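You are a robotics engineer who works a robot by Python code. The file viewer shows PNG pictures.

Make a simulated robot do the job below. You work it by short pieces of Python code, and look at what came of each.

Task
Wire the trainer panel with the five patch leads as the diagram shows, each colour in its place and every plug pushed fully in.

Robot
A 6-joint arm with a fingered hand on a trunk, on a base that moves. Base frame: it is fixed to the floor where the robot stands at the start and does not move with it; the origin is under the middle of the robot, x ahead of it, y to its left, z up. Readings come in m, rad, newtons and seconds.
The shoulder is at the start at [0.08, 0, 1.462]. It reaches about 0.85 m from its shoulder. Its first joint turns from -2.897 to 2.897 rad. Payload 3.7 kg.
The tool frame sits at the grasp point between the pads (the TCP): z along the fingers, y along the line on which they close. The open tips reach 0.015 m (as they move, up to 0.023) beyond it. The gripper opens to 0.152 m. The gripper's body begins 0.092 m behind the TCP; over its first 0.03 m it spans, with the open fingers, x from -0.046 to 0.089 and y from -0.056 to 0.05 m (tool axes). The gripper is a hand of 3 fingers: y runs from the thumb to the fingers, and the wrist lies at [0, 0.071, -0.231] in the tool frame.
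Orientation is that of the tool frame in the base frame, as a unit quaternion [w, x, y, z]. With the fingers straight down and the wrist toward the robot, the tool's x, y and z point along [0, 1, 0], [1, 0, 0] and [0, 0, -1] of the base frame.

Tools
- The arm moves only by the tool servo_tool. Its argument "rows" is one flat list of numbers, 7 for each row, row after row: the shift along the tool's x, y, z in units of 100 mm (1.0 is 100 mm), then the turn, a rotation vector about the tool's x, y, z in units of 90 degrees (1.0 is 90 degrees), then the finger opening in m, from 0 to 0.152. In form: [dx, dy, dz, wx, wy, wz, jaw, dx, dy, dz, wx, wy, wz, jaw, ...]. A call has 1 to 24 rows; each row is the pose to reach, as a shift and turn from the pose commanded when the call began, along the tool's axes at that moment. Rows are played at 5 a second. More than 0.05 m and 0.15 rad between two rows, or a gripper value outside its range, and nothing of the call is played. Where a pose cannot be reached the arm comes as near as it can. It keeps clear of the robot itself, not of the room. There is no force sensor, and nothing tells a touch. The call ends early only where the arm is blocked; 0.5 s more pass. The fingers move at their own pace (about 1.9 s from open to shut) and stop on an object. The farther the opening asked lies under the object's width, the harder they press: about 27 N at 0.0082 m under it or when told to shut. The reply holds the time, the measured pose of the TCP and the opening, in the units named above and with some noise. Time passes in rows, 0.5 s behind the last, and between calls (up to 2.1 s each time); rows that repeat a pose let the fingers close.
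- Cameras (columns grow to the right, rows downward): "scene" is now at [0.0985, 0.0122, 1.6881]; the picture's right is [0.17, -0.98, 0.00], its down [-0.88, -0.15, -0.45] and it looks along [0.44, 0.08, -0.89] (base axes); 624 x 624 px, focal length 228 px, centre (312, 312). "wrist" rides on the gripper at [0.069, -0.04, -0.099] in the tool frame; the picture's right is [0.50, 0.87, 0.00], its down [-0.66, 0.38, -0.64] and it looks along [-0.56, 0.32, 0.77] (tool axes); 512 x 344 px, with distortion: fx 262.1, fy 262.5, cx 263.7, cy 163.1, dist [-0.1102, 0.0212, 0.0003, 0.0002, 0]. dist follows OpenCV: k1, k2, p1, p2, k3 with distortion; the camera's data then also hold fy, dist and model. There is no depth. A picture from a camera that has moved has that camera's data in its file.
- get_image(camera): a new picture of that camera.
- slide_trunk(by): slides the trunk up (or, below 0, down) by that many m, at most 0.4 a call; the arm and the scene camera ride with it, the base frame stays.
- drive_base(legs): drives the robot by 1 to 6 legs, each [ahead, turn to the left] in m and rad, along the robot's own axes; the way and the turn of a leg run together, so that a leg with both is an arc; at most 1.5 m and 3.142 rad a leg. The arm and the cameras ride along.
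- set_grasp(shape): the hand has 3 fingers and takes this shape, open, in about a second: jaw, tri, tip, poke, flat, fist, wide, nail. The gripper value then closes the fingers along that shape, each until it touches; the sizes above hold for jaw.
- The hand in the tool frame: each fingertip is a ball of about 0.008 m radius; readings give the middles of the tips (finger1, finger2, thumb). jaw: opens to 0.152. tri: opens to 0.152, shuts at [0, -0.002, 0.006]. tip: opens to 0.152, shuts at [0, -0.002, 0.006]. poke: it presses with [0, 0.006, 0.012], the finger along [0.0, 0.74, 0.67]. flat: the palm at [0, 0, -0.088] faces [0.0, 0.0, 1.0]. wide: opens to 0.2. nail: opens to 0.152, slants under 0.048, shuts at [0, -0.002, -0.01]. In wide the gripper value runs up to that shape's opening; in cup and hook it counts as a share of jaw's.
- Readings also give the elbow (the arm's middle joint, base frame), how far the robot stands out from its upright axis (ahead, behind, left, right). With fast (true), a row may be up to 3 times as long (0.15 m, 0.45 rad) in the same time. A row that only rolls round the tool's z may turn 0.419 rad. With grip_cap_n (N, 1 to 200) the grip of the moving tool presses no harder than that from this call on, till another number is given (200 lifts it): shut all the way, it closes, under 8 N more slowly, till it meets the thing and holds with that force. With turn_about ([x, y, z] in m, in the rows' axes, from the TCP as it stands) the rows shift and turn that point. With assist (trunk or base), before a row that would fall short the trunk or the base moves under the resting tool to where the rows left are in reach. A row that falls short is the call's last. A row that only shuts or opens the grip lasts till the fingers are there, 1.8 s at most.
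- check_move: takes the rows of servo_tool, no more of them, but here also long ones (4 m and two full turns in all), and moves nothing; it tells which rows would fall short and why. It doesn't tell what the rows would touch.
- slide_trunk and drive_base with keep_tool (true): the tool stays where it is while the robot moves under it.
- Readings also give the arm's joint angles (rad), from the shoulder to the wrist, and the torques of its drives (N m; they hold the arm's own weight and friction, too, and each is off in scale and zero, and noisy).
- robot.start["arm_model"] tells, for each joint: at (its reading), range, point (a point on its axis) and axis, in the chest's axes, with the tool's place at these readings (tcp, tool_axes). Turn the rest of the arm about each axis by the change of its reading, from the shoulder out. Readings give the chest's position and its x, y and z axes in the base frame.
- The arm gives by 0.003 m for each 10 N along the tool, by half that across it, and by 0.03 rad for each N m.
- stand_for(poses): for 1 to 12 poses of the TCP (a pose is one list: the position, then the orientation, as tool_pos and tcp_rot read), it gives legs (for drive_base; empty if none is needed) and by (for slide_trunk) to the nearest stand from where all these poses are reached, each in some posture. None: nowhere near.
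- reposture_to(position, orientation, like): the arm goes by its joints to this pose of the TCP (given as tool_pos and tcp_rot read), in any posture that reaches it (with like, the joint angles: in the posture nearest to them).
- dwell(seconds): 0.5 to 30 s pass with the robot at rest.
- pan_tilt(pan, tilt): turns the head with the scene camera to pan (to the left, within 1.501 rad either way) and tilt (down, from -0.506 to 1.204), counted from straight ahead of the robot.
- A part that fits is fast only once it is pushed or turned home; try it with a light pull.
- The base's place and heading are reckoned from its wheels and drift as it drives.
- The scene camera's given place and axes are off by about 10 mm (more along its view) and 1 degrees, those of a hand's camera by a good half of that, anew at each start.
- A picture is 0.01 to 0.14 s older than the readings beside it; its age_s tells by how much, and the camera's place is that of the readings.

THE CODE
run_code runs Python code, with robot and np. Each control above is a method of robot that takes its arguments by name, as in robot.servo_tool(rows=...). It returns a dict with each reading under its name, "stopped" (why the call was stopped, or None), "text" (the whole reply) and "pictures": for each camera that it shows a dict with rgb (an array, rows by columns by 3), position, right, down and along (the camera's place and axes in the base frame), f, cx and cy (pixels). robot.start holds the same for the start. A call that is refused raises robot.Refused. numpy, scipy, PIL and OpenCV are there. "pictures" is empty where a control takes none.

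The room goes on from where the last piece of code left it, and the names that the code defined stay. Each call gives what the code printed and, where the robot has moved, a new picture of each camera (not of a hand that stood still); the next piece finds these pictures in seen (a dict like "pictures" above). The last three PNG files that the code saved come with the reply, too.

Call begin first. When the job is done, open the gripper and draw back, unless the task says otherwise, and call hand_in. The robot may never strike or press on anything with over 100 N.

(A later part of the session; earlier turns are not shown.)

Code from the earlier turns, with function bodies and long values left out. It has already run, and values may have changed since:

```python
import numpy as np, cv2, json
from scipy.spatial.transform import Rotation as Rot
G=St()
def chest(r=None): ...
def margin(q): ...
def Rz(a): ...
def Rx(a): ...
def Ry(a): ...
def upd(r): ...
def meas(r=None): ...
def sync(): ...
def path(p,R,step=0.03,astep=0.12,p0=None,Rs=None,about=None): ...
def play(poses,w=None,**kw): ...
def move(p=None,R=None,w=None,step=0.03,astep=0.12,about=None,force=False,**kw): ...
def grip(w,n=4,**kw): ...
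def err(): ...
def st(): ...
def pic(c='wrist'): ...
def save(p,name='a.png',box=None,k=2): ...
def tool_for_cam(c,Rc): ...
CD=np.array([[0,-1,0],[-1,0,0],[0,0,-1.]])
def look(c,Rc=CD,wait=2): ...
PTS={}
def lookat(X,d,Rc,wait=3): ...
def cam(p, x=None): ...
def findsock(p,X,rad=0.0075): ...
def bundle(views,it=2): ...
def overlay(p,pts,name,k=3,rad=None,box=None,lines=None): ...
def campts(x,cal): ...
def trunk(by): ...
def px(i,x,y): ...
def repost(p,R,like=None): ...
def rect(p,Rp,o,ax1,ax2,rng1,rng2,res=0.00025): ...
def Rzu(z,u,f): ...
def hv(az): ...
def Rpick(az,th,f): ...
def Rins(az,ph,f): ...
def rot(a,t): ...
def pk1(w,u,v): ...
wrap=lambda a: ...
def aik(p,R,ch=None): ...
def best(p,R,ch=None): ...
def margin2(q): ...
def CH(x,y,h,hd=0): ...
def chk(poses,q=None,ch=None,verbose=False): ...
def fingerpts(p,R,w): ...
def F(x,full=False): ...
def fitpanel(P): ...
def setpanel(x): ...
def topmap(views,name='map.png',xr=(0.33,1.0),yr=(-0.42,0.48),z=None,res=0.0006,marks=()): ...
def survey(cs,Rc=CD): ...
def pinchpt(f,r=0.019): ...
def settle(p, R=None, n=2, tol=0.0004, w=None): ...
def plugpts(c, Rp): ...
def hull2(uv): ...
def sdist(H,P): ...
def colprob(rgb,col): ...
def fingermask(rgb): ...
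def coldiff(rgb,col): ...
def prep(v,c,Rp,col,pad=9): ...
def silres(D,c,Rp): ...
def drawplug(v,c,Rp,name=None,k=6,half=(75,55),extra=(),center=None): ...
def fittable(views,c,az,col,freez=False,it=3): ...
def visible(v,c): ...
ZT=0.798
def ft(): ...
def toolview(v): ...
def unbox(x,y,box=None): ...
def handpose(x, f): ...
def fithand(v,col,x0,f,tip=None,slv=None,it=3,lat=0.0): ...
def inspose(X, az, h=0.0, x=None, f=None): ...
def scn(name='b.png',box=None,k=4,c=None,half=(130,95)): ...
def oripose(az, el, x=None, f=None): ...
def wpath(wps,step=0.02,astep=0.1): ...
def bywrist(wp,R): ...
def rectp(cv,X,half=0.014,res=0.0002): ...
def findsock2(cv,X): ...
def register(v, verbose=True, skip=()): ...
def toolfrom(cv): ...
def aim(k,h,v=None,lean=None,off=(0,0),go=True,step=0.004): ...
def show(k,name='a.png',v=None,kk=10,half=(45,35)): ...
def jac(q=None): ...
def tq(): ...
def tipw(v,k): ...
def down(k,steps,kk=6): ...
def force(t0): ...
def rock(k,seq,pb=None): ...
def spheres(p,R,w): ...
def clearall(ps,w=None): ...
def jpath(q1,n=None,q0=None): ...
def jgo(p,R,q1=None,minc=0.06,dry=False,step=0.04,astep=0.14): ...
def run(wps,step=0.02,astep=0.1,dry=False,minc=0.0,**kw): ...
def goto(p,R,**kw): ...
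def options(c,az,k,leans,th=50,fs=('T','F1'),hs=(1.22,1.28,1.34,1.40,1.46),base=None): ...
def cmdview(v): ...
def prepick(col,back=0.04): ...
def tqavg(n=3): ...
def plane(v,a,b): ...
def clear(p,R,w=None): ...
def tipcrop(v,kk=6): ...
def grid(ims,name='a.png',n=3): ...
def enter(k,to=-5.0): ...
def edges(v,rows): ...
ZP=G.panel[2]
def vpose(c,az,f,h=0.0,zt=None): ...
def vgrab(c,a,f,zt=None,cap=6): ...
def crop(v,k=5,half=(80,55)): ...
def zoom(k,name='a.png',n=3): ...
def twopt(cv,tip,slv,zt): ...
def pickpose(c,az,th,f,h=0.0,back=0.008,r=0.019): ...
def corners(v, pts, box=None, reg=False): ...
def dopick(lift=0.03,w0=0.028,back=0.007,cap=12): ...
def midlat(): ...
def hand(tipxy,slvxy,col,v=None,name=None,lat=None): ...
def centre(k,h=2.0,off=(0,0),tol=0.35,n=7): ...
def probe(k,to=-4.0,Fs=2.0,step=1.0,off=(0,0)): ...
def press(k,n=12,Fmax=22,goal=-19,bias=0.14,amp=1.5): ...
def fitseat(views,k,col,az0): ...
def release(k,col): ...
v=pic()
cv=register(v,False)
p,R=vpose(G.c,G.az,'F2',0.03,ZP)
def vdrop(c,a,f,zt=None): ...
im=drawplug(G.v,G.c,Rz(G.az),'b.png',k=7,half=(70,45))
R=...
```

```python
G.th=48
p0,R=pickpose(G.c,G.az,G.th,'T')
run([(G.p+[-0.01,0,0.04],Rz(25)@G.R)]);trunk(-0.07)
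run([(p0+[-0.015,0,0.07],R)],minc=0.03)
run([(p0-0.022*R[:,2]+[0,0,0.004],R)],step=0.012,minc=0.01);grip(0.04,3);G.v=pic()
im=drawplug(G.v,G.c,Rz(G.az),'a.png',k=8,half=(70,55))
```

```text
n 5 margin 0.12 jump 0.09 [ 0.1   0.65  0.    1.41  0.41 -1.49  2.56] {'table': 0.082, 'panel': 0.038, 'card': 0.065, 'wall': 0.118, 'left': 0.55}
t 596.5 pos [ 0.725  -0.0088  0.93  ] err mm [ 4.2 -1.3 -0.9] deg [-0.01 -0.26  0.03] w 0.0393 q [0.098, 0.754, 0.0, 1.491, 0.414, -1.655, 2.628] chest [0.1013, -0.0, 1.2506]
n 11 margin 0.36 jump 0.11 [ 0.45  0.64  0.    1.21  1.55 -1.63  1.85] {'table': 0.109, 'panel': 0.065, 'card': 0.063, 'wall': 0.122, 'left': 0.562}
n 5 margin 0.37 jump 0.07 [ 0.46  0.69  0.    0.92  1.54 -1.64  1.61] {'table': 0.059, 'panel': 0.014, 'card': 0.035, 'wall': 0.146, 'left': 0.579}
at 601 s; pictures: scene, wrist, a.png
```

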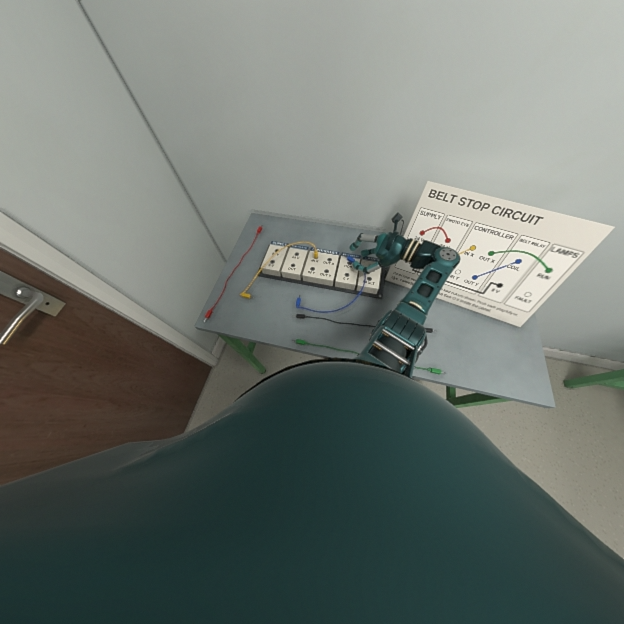

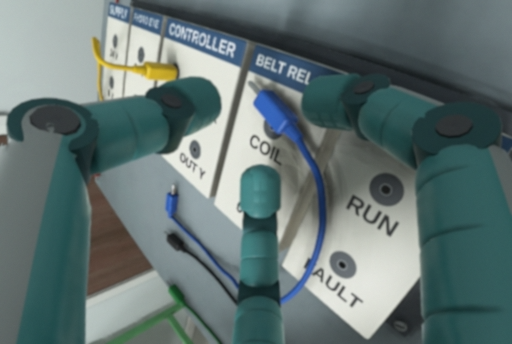

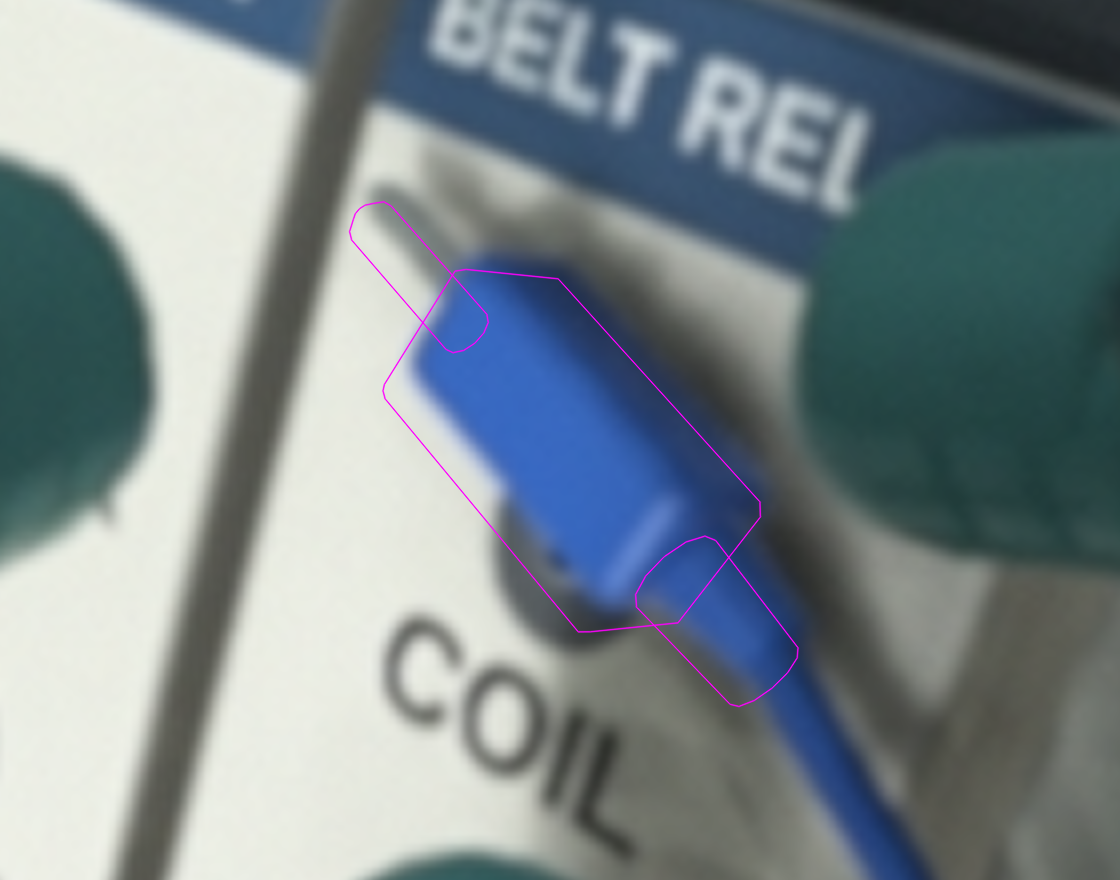

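```python
def resync(g=0.5):
    e=err();G.p=G.p+g*e[0]*1e-3;G.R=Rot.from_rotvec(np.radians(e[1])*g*0.6).as_matrix()@G.R
_run=run
def run(*a,**k):
    r=_run(*a,**k)
    if not k.get('dry'): resync(0.4)
    return r
print(err());box=G.lastbox;resync(0.85);G.v['cmd']=(G.p.copy(),G.R.copy())
corners(G.v,{'fl':(413,362),'fr':(474,262),'rl':(604,603),'rr':(682,494)},box)
dopick(back=0.0095)
```

```text
(array([ 2.7275, -1.4745, -1.8057]), array([ 0.0859, -0.1446,  0.1894]))
[array([ 0.7305, -0.0048, 66.9911]), array([ 0.7291, -0.005 , 67.1311])] res 2.1
n 2 margin 0.38 jump 0.03 [ 0.44  0.69  0.    0.93  1.54 -1.61  1.62] {'table': 0.061, 'panel': 0.017, 'card': 0.041, 'wall': 0.139, 'left': 0.582}
3 [ 0.1 -0.3  0.2] | 1 [-0.6 -1.   0.5] | -1 [-0.2 -0.8  0.2] | -2 [-0.5 -0.6  0.5] | -3 [-0.2 -1.2  1.3] | -4 [-0.7 -1.9  3. ] | -5 [-0.2  0.3  3.5] | 
0.021 [ 0.3 -0.3  2.3] 0.019 | 0.016 [-1.2 -1.7  4.7] 0.015 | 0.006 [ 0.1 -1.4  3. ] 0.0139 | 
 0.0139 [[10.0, 6.4, 4.4], [-12.5, 7.3, 5.3], [0.3, -3.5, -0.2]]
0.0138 [[10.0, 6.4, 4.4], [-12.5, 7.3, 5.3], [0.3, -3.5, -0.2]]
at 615 s; pictures: scene, wrist, a.png, b.png
```

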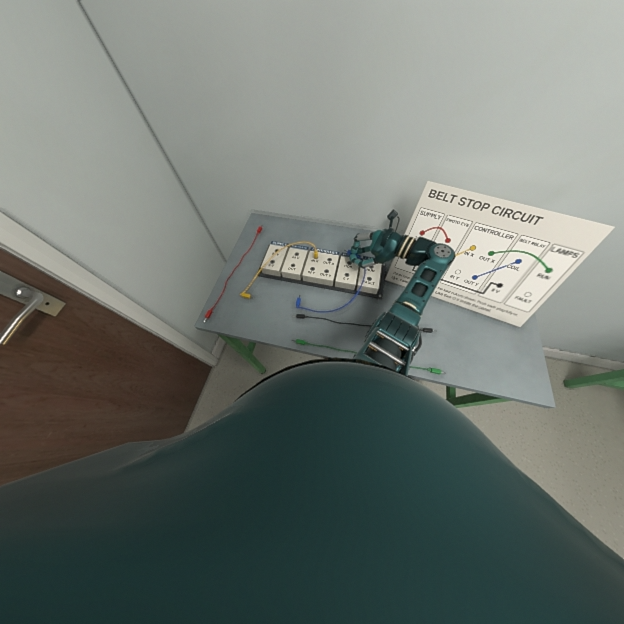

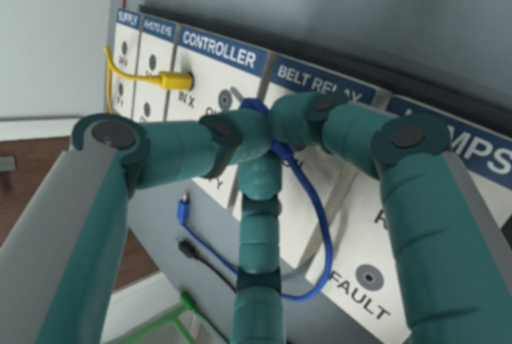

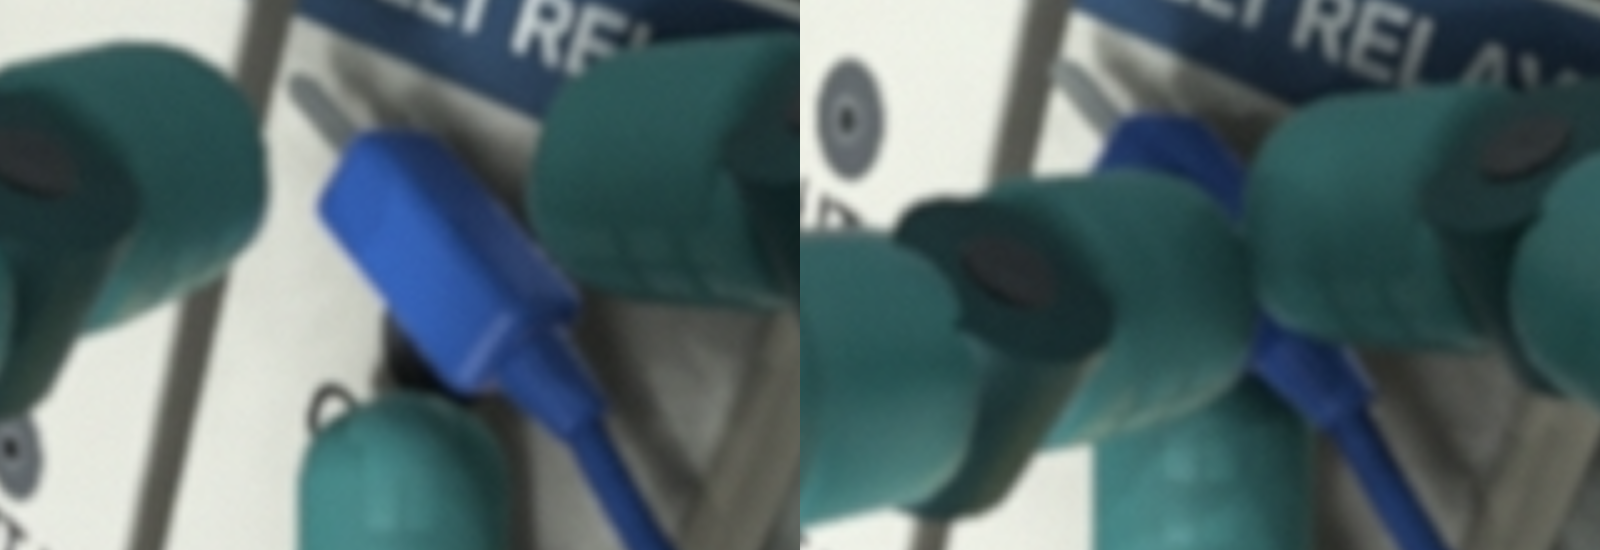

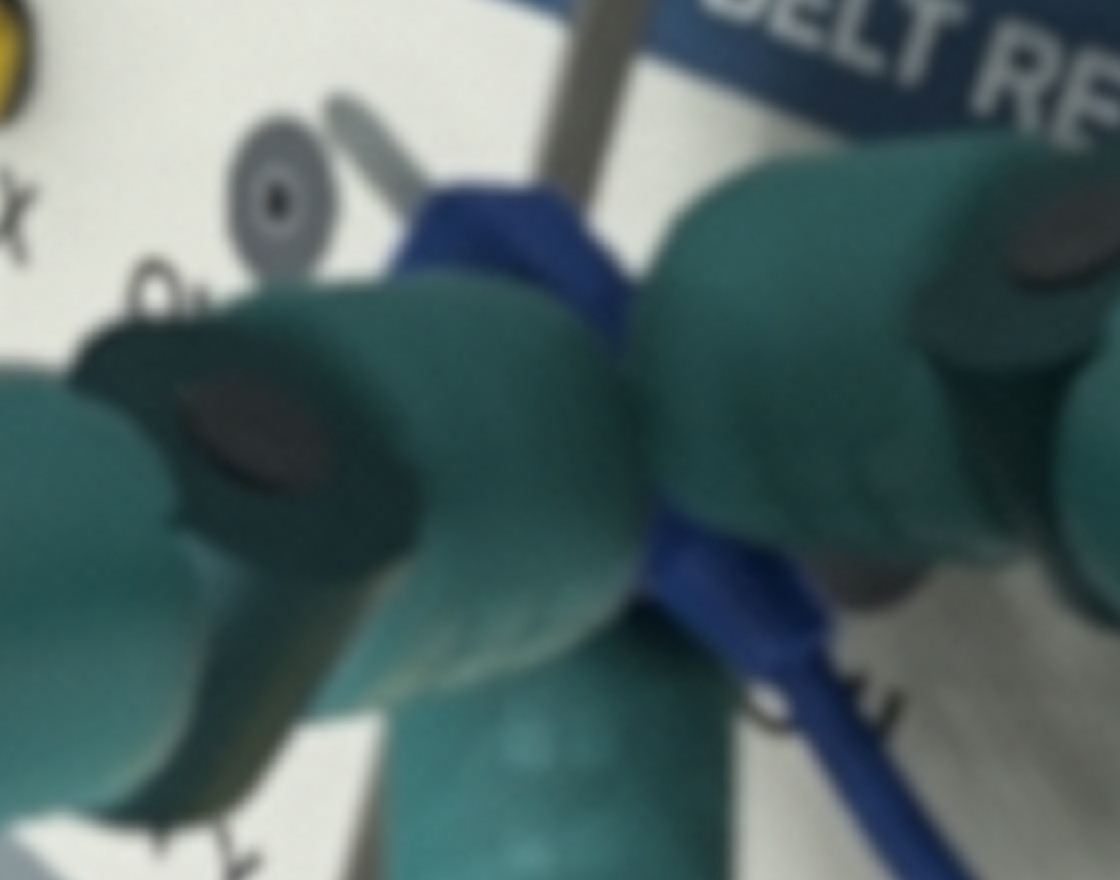

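```python
def trunkto(h):
    c,C=chest();by=h-c[2];q=np.array(G.r['joint angles']);mm=9
    for t in np.linspace(0,1,8):
        e,m,j,q=chk([(G.p,G.R)],q,(c+[0,0,by*t],C));mm=min(mm,m)
        if e or j>0.8: raise Exception(f'trunk: not reachable at {c[2]+by*t:.3f} {m:.2f}')
    r=upd(robot.slide_trunk(by=float(by),keep_tool=True))
    if r['stopped']: print('TRUNK',r['stopped']);sync()
    print('trunk',r['chest position'][2],'margin',round(mm,2),err()[0].round(1));resync(0.4)
hand((348,120),(800,668),'b')
G.lean=172
run([(G.p+[-0.02,0,0.05],G.R),([0.68,0.01,0.95],oripose(70,20))],step=0.012,minc=0.015);trunkto(1.37)
run([([0.69,0.01,0.94],oripose(85,55))],step=0.012,astep=0.08,minc=0.015);trunkto(1.41)
p2,R2=inspose(PTS['COIL'],G.lean,0.03)
run([(p2+[0,0,0.005],oripose(130,88)),(p2,R2)],step=0.012,astep=0.08,minc=0.015);trunkto(1.44)
aim('COIL',0.02)
print(G.r['width'],ft());G.v=pic();save(crop(G.v,k=8,half=(70,55)),'a.png',k=1)
```

```text
in hand [ 0.8 -0.5 18.3 42.6 -0.6  0.4] [233.0625  89.5625] [289.5625 158.0625] lat 0.88
n 9 margin 0.22 jump 0.09 [ 0.32  0.65  0.    1.54  1.24 -1.79  2.16] {'table': 0.08, 'panel': 0.036, 'card': 0.052, 'wall': 0.143, 'left': 0.553}
trunk 1.3696 margin 0.22 [ 0.5  0.8 -0.7]
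n 9 margin 0.18 jump 0.07 [ 0.06  0.71  0.    1.17  0.59 -1.82  1.76] {'table': 0.122, 'panel': 0.077, 'card': 0.119, 'wall': 0.146, 'left': 0.515}
trunk 1.4107 margin 0.18 [ 1.6 -0.8 -1. ]
n 23 margin 0.26 jump 0.09 [-0.04  0.39  0.    1.4  -0.02 -1.74  0.17] {'table': 0.089, 'panel': 0.045, 'card': 0.121, 'wall': 0.149, 'left': 0.449}
trunk 1.4382 margin 0.26 [ 0.2 -0.9 -0.1]
reg [('COIL', 72, 7.9), ('R0', 72, 8.0)] [ 0.37  0.4  -0.55  0.68  0.81  0.47] res 0.2
tip now [-0.55 -1.47 31.37] axis [-0.001 -0.001 -1.   ]
0.0129 [[10.0, 6.4, 4.4], [-12.5, 7.3, 5.3], [0.0, -2.8, -0.5]]
at 631 s; pictures: scene, wrist, a.png
```

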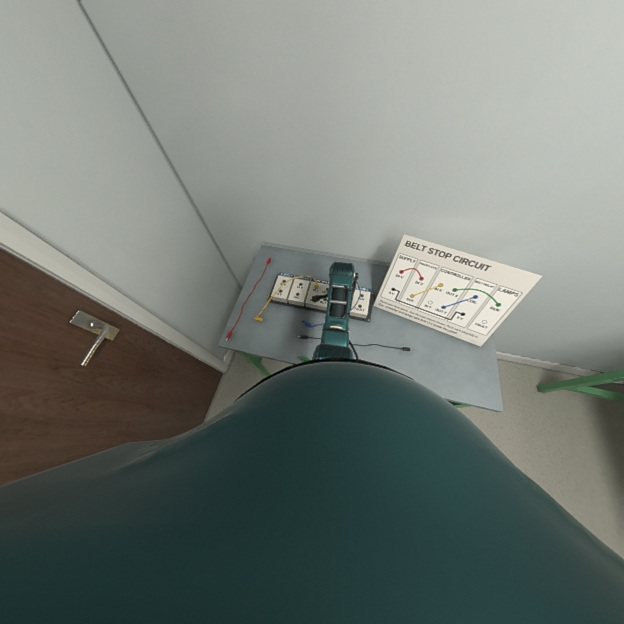

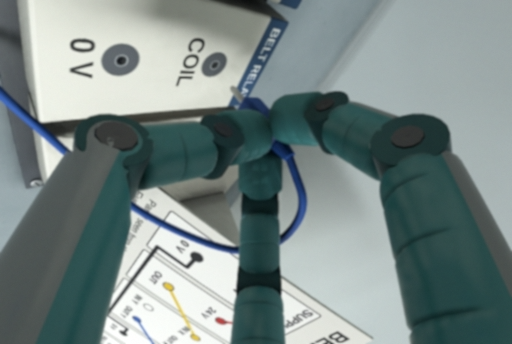

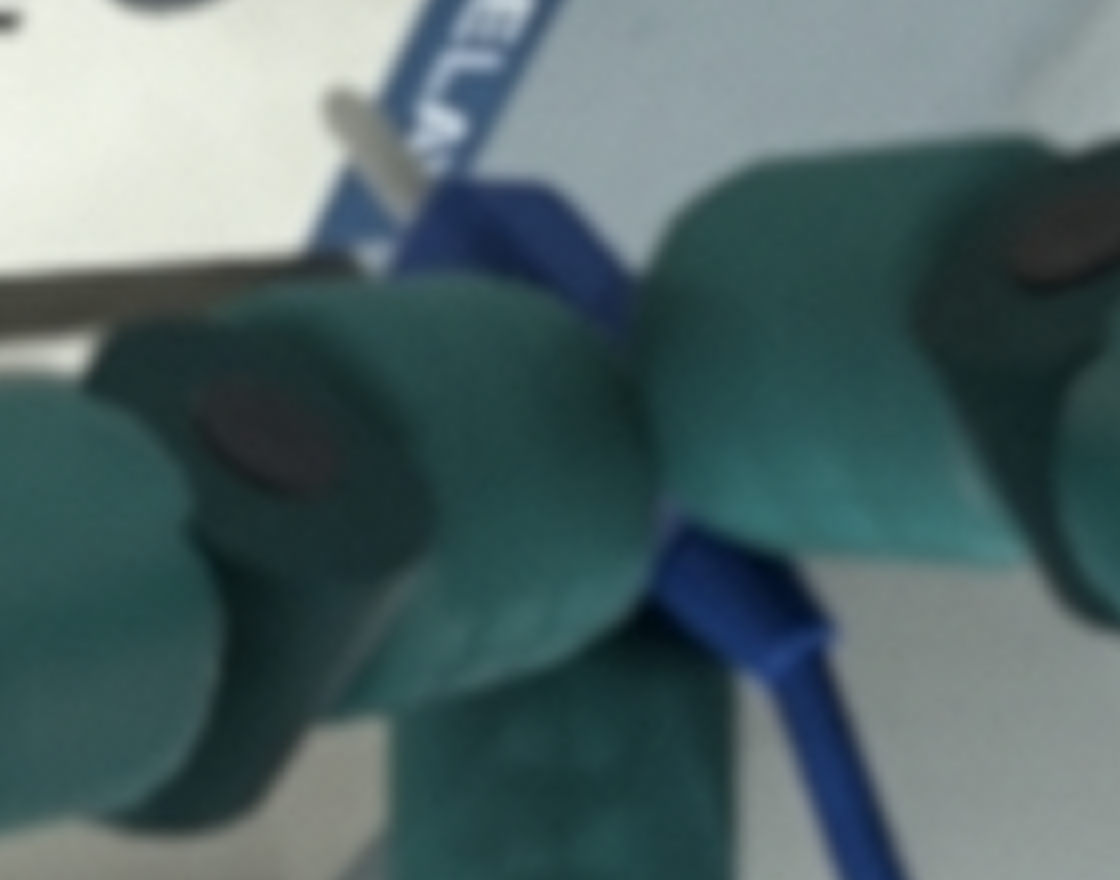

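```python
hand((349,116),(800,658),'b')
aim('COIL',0.009);aim('COIL',0.004);centre('COIL');probe('COIL');zoom('COIL','b.png',2);print(G.r['width'],ft())
```

```text
in hand [ 0.8 -0.5 19.2 42.7 -0.5  0.3] [233.1875  89.0625] [289.5625 156.8125] lat 0.88
reg [('COIL', 72, 7.8), ('R0', 72, 7.9)] [-0.21  0.57 -0.25  0.47  0.13 -0.3 ] res 0.1
tip now [-0.22 -0.5  18.97] axis [-0.004 -0.004 -1.   ]
reg [('COIL', 72, 7.8), ('R0', 72, 7.9)] [ 0.18  0.07  0.51 -0.39 -0.16  1.07] res 0.2
tip now [0.86 0.39 9.68] axis [-0.001 -0.006 -1.   ]
c [-0.7  0.1  4.7] c [0.4 0.3 2.3] c [0.4 0.3 2.5] c [-0.6  0.2  2.4] c [-0.4 -0.9  2.3] c [0.6 0.4 2.3] c [0.5 0.4 2.2] 
[-0.3 -0.8  2.2] [ 0.5 -0.2 -0.6]
[-0.2 -0.7  1. ] [ 0.2 -0.1 -0.9]
[-0.3  0.3 -0.2] [-0.4 -0.1 -0.1]
[ 0.  -0.1 -0.8] [ 0.9 -0.4 -1.1]
[-0.3  0.  -2. ] [-1.  -0.1  2. ]
camera dir [-0.63  0.51  0.59] plan: up=+x, left=+y, 30px/mm
0.0129 [[10.0, 6.4, 4.4], [-12.5, 7.3, 5.3], [0.0, -2.8, -0.5]]
at 639 s; pictures: scene, wrist, a.png, b.png
```

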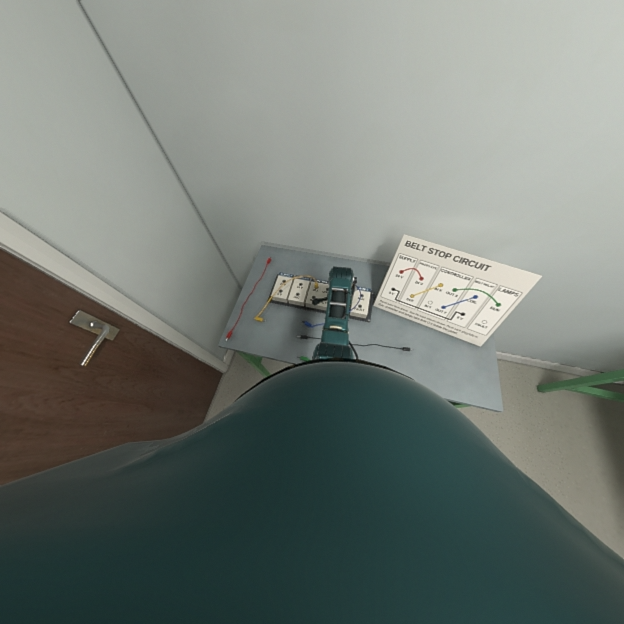

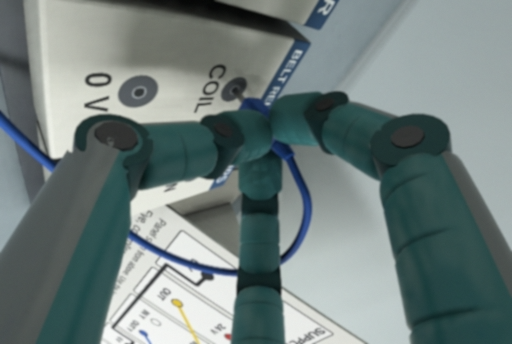

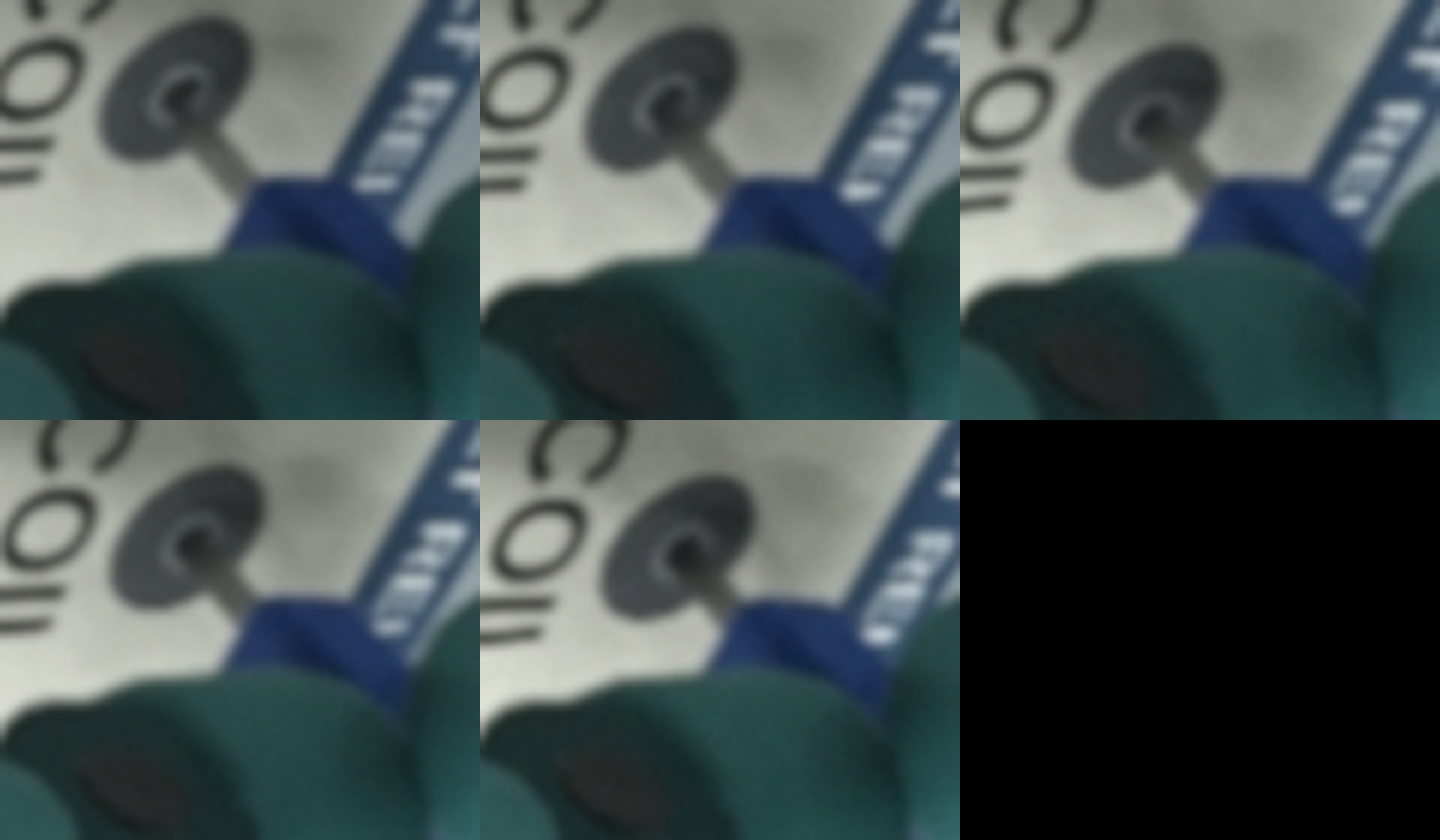

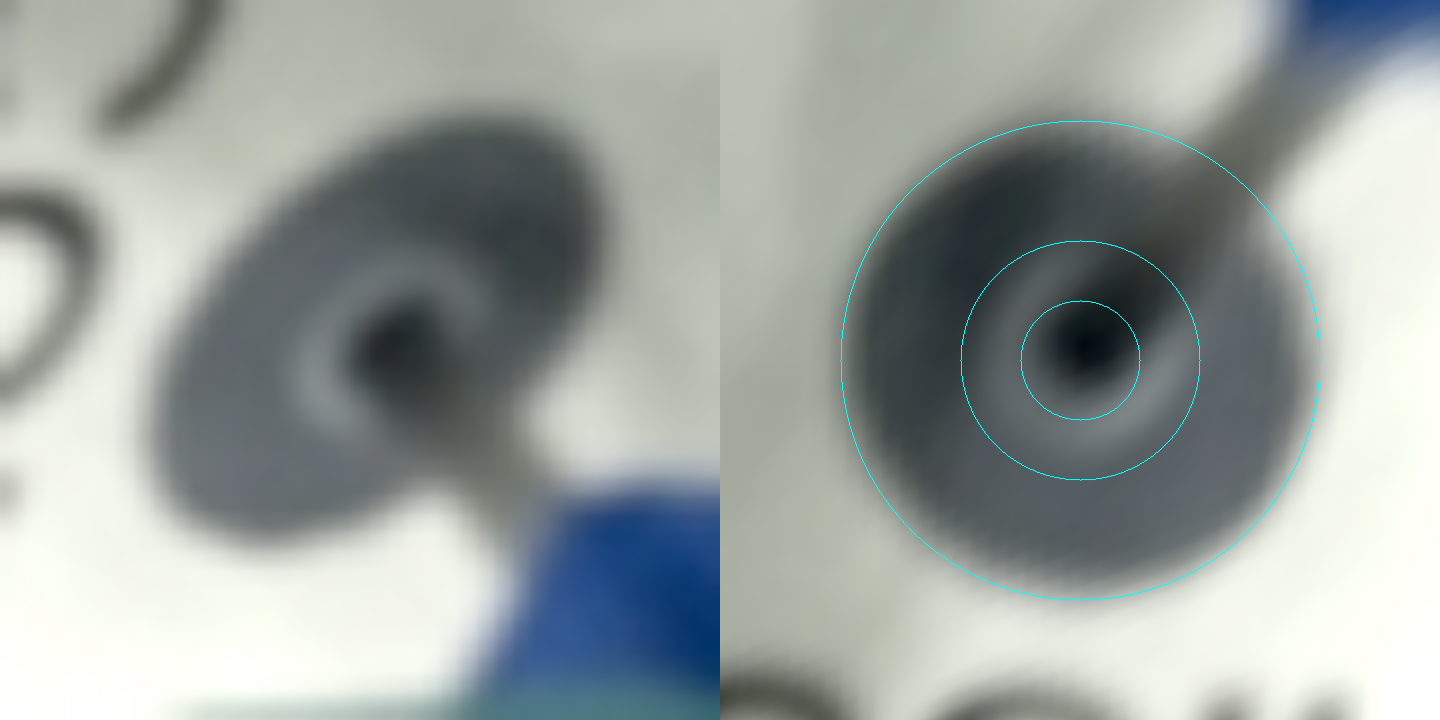

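```python
press('COIL',4,Fmax=14);grip(G.w,2,grip_cap_n=19);press('COIL',14,Fmax=22,goal=-15.3)
```

```text
0 [-0.4  0.1 -2. ] [-1.  -0.1  2. ] 0.0129
1 [-0.  -0.2 -3.5] [ 0.3 -0.2  0.2] 0.0129
2 [ 0.1 -0.1 -4.5] [-0.2 -0.1  3.3] 0.0129
3 [ 0.1 -0.1 -5.8] [ 0.2 -0.2  2.9] 0.0129
[[10.0, 6.4, 4.4], [-12.5, 7.3, 5.3], [0.0, -2.8, -0.5]]
0 [-0.2 -0.  -8.4] [ 1.  -0.4  1.6] 0.0117
1 [ 0.4 -0.2 -9.2] [ 0.2 -0.3  5. ] 0.0118
2 [ 0.9 -0.4 -9.8] [-2.7  0.8  9. ] 0.0118
3 [  0.9  -0.3 -10.6] [-2.8  0.2 11.2] 0.0116
4 [  0.9  -0.1 -11.8] [-3.5  0.1 13.3] 0.0108
5 [  0.8   0.3 -14.9] [-2.4 -1.4 12.8] 0.0106
6 [  0.5  -0.3 -15.8] [-0.7 -0.1 12.9] 0.0107
[[11.2, 5.5, 4.6], [-11.4, 6.9, 4.6], [0.4, -2.0, -0.3]]
at 648 s; pictures: scene, wrist, a.png
```

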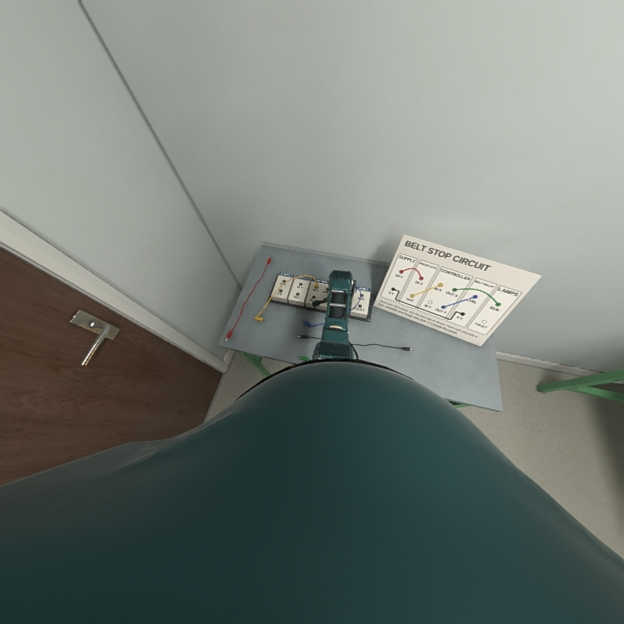

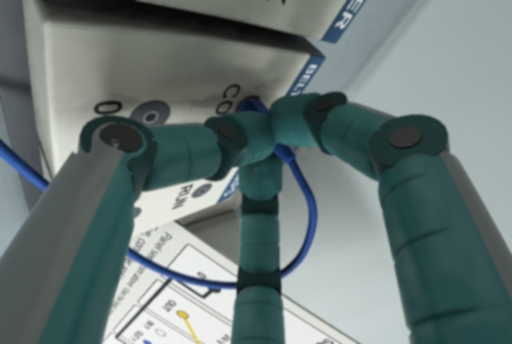

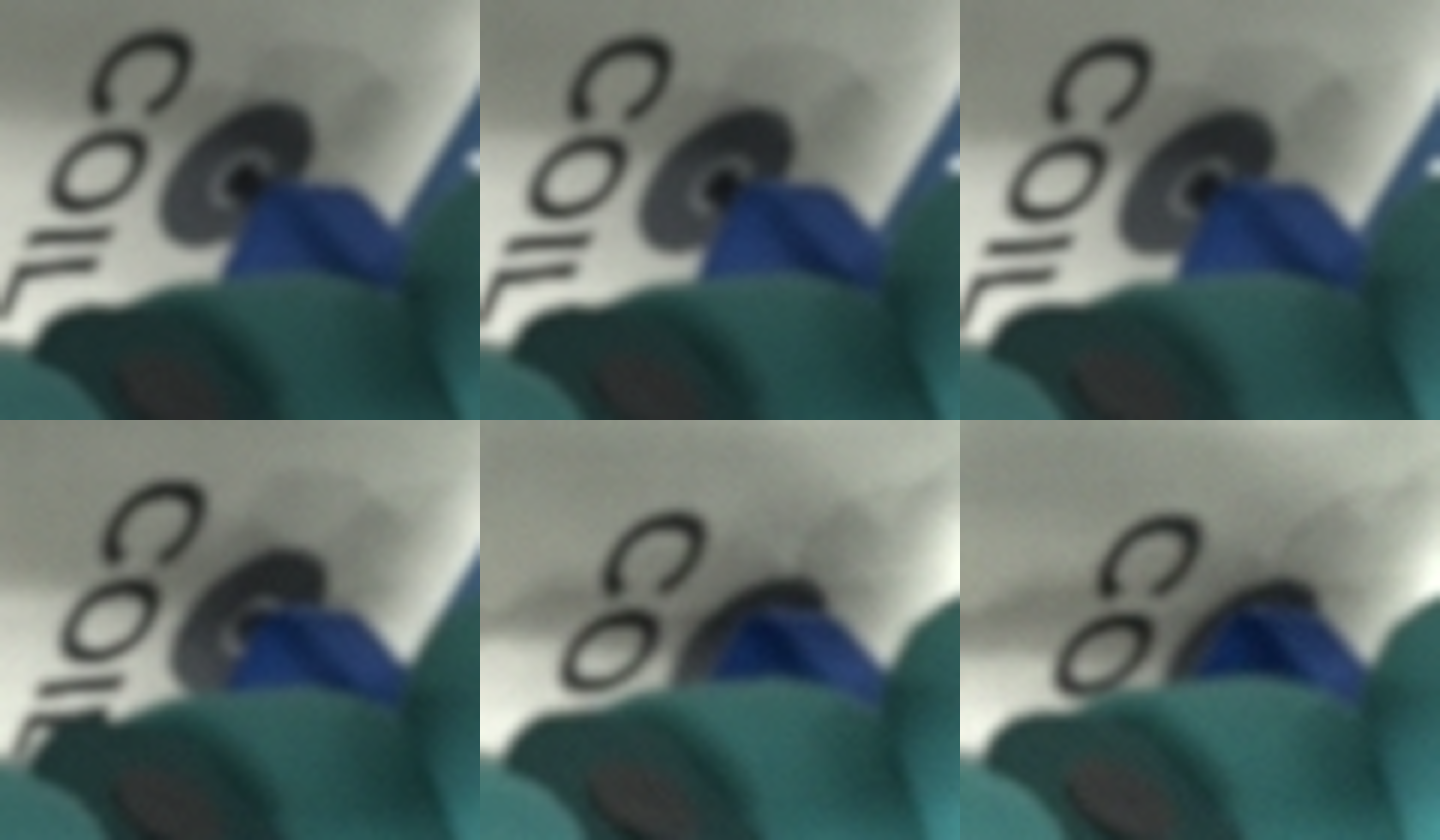

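```python
def rock(k,seq,kk=9):
    pb=G.p.copy();ims=[]
    for d in seq:
        play([(pb+np.array(d)*1e-3,G.R)]*2);v=pic();print(d,tipw(v,k).round(1),force(G.t0).round(1))
        ims.append(tipcrop(v,kk)[10*kk:55*kk,15*kk:70*kk])
    grid(ims[-6:])
rock('COIL',[(0,0,-1.5),(1,0,-3),(0,1,-3.5),(-1,0,-3.5),(0,-1,-3.5),(0,0,-2)])
```

```text
(0, 0, -1.5) [  1.2  -0.2 -16.2] [-2.1  0.1 14. ]
(1, 0, -3) [  1.7  -0.2 -16.3] [-4.1  0.2 16.9]
(0, 1, -3.5) [  1.7  -0.4 -16.6] [-3.  -1.  17.5]
(-1, 0, -3.5) [  1.3  -0.5 -16.6] [-0.3 -0.2 17. ]
(0, -1, -3.5) [  1.3  -0.6 -16.6] [-4.4  0.4 20.3]
(0, 0, -2) [  1.4  -0.6 -16.5] [-3.4 -0.  18.1]
at 654 s; pictures: scene, wrist, a.png
```

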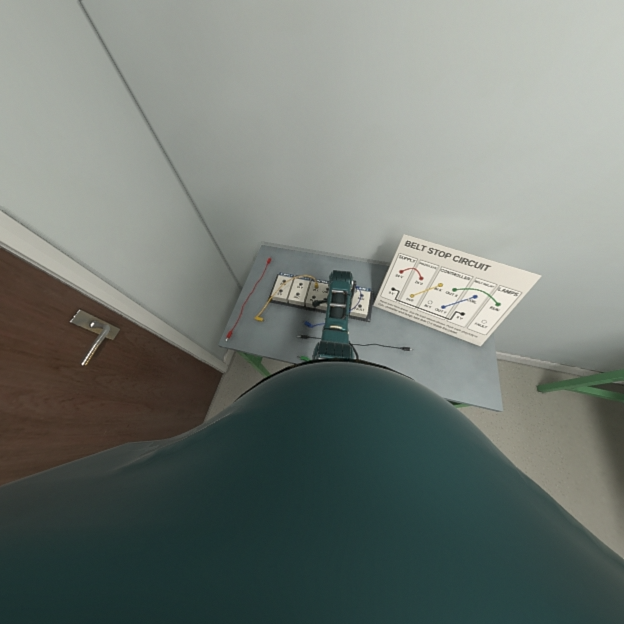

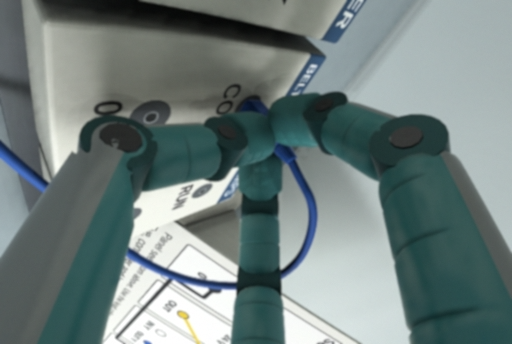

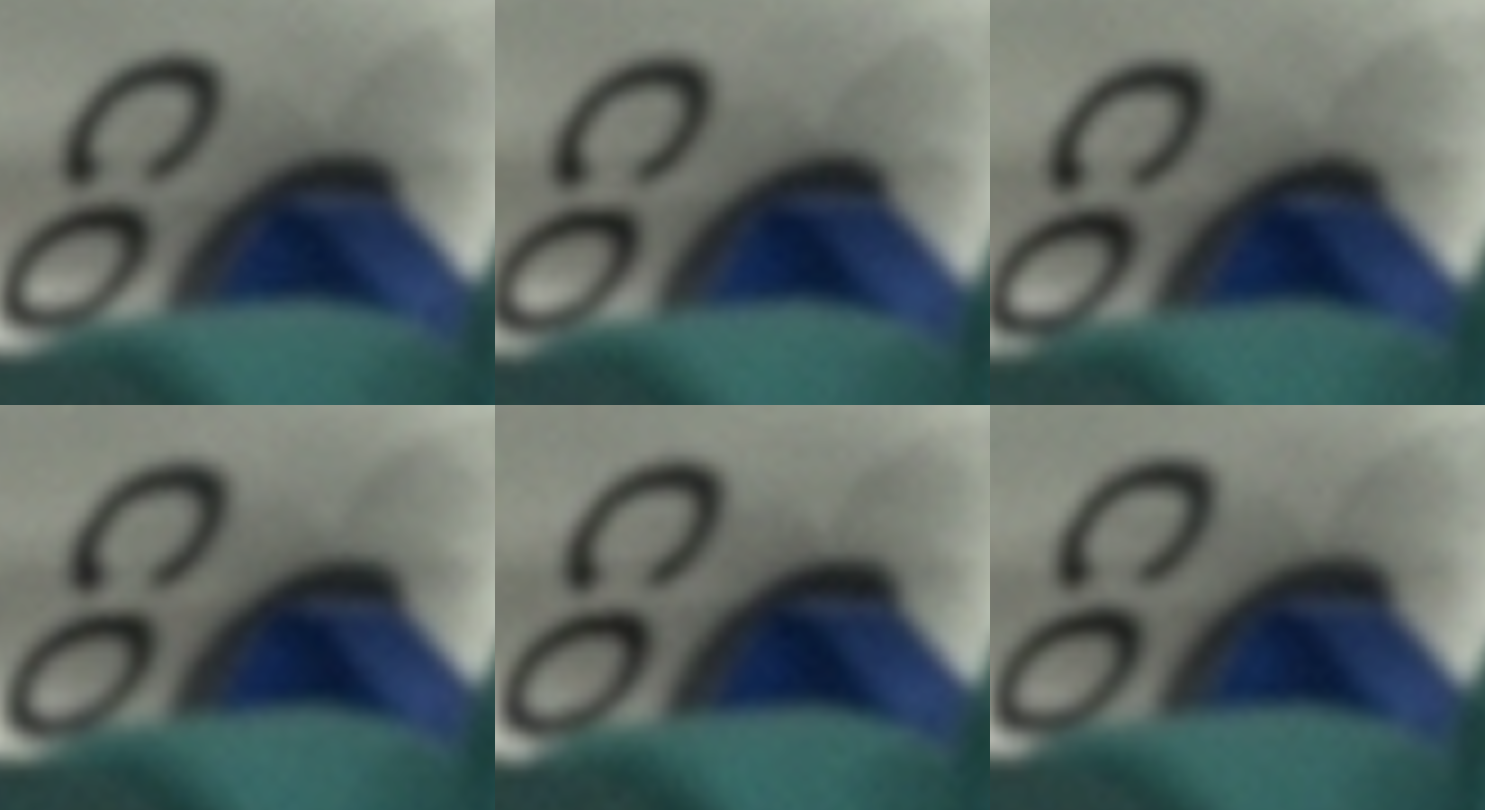

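```python
def release(k,col,pre=8):
    ims=[]
    def snap(s_):
        v=pic();print(s_,tipw(v,k).round(1),force(G.t0).round(1),ft());ims.append(crop(v,k=5,half=(50,45)))
    for i in range(8):
        F=force(G.t0)
        if F[2]<pre+1.5: break
        play([(G.p+np.r_[0.2*F[:2],min(2.5,0.35*(F[2]-pre))]*1e-3,G.R)]*2)
    snap('unloaded')
    grip(G.w,3,grip_cap_n=6);snap('cap6');grip(G.w,3,grip_cap_n=2);snap('cap2')
    p=G.p.copy();R=G.R
    play([(p,R),(p+[0,0,0.002],R)],0.021);snap('open')
    play([(p+[0,0,z],R) for z in(0.005,0.008,0.011,0.014,0.017)],[0.021,0.021,0.026,0.026,0.026]);snap('up')
    move(G.p-0.022*R[:,2]+[0,0,0.002],w=0.035,step=0.008,grip_cap_n=200);grip(0.035,2);snap('back');grid(ims,'b.png')
    G.v=pic();save(np.hstack(fitseat([G.v],k,col,G.lean)),'a.png',k=1)
release('COIL','b')
```

```text
unloaded [  1.2  -0.7 -16.3] [-0.3 -0.2  9.5] [[11.8, 6.2, 4.4], [-11.1, 7.9, 4.5], [0.4, -2.0, -0.3]]
cap6 [  0.4  -0.7 -16.1] [-1.7 -0.1 10.9] [[12.3, 6.7, 5.0], [-11.9, 7.2, 5.1], [0.5, -7.0, 3.2]]
cap2 [ -0.4  -0.7 -18.9] [-1.8 -0.4  6.5] [[12.0, 7.1, 5.7], [-13.8, 7.7, 6.5], [0.0, -12.3, 4.8]]
open [  0.8  -1.1 -16.8] [1.2 0.1 6.2] [[15.6, 9.4, 6.2], [-16.9, 9.5, 6.0], [-0.5, -17.0, 5.6]]
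up [-1.  -0.  -3.9] [ 0.2  0.3 -1.2] [[18.0, 9.7, 5.9], [-18.1, 9.9, 6.3], [-0.5, -22.9, 6.7]]
back [-15.1   1.8  14.7] [-0.9  0.   1.7] [[22.1, 13.2, 5.4], [-23.4, 13.2, 5.8], [0.1, -25.6, 6.4]]
seat fit: gap mm 0.66 [  0.   -0.    0.7 171.9  -0.3  -0. ]
at 667 s; pictures: scene, wrist, b.png, a.png
```

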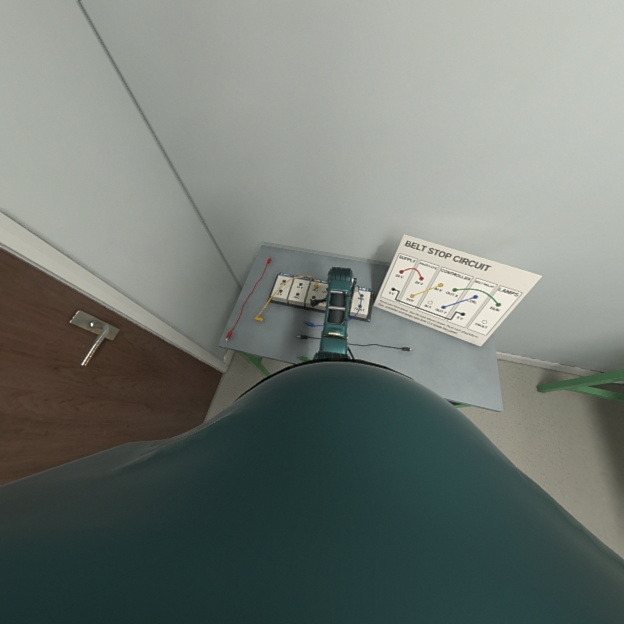

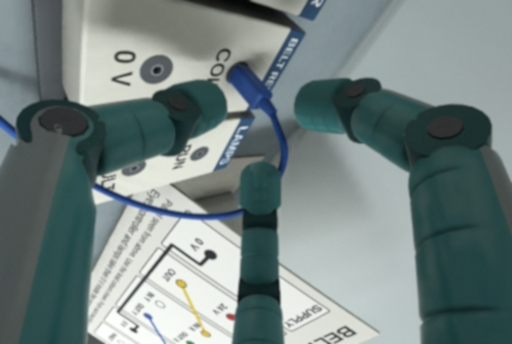

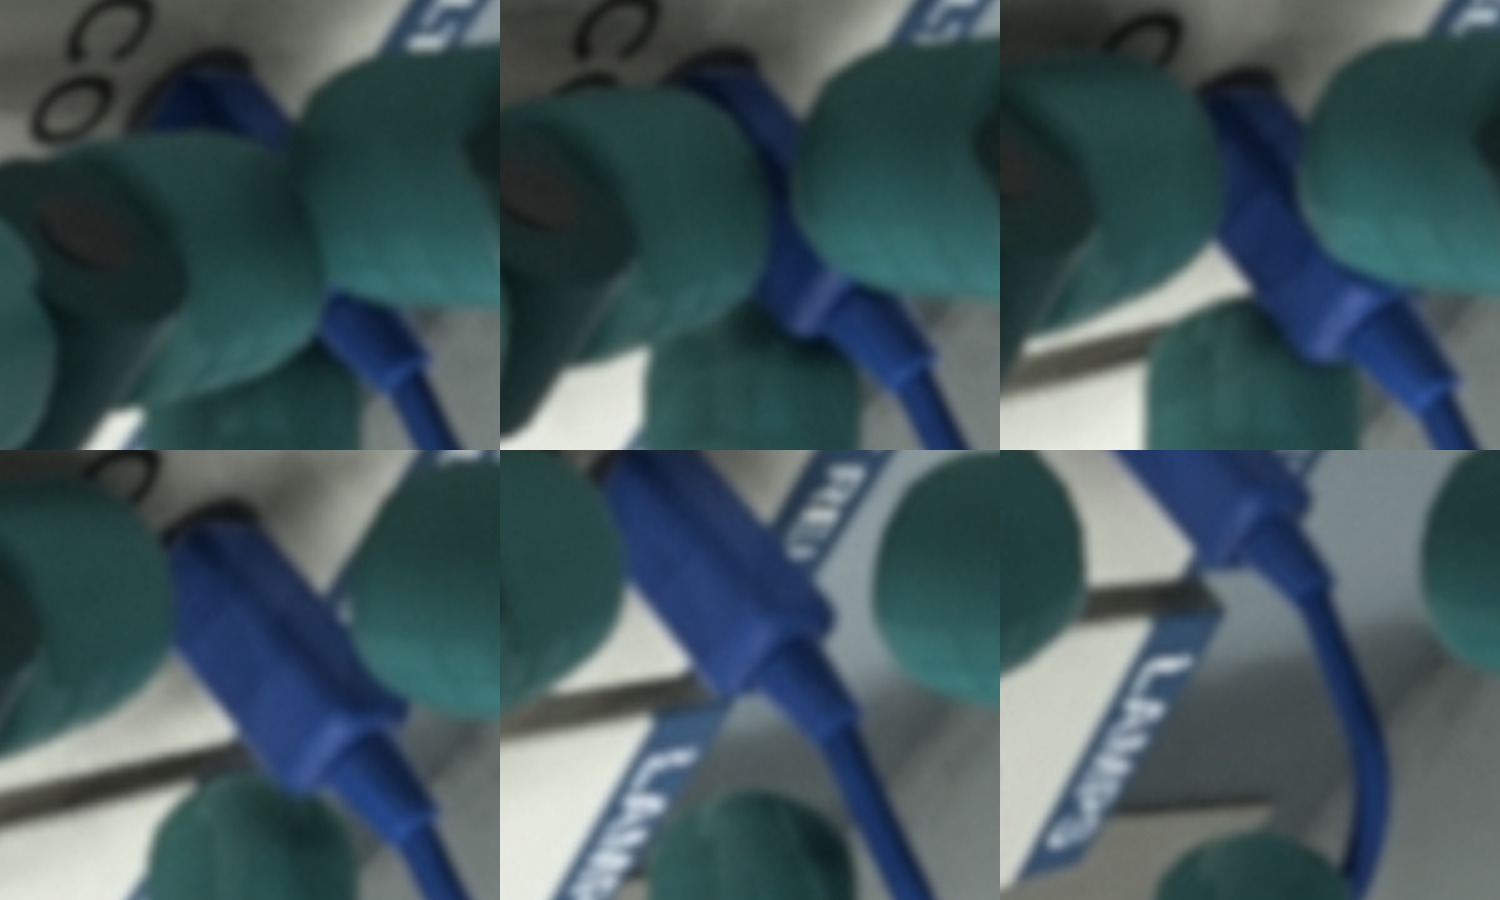

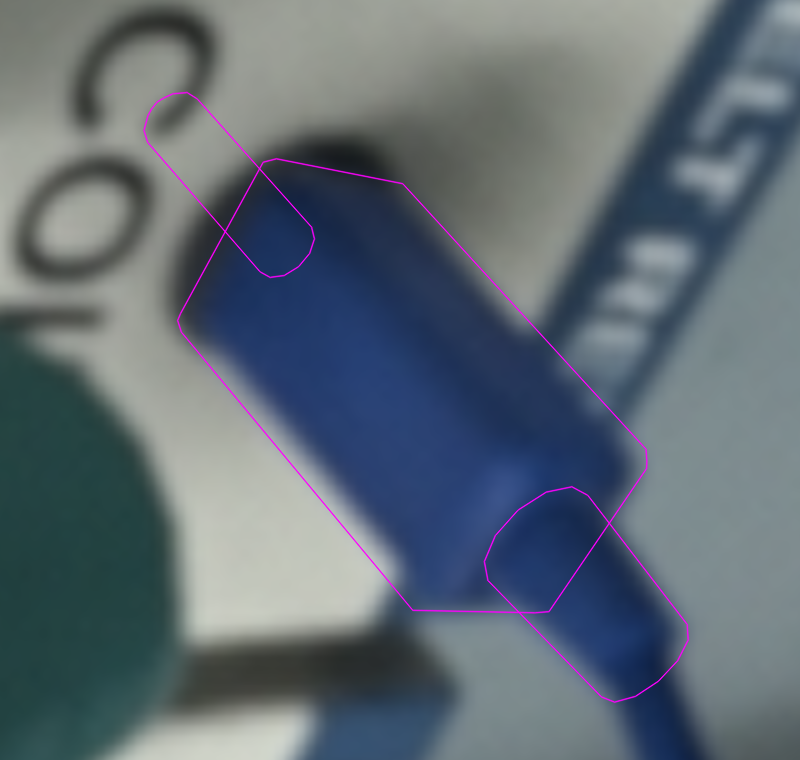

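```python
G.zt=ZT
run([(G.p+[-0.025,0.015,0.03],G.R),(G.p+[-0.035,0.03,0.085],Ry(-8)@G.R)],step=0.012)
p,R=tool_for_cam([0.60,0.14,1.13],CD)
jgo(p,R,minc=0.04);grip(0.152,7);SV=[pic()];SV+=survey([[0.60,0.0,1.13]])
topmap(SV,xr=(0.4,0.8),yr=(-0.25,0.42),res=0.0005)
```

```text
n 9 margin 0.2 jump 0.06 [-0.14  0.18  0.    1.81 -0.04 -1.81  0.26] {'table': 0.07, 'panel': 0.026, 'card': 0.12, 'wall': 0.225, 'left': 0.454}
jgo n 30 {'table': 0.148, 'panel': 0.103, 'card': 0.183, 'wall': 0.244, 'left': 0.396} box [0.6  0.03 0.98] [0.66 0.14 1.  ] [-0.31 -0.1   0.    2.03  0.43 -0.82  2.06]
at 681 s; pictures: scene, wrist, map.png
```

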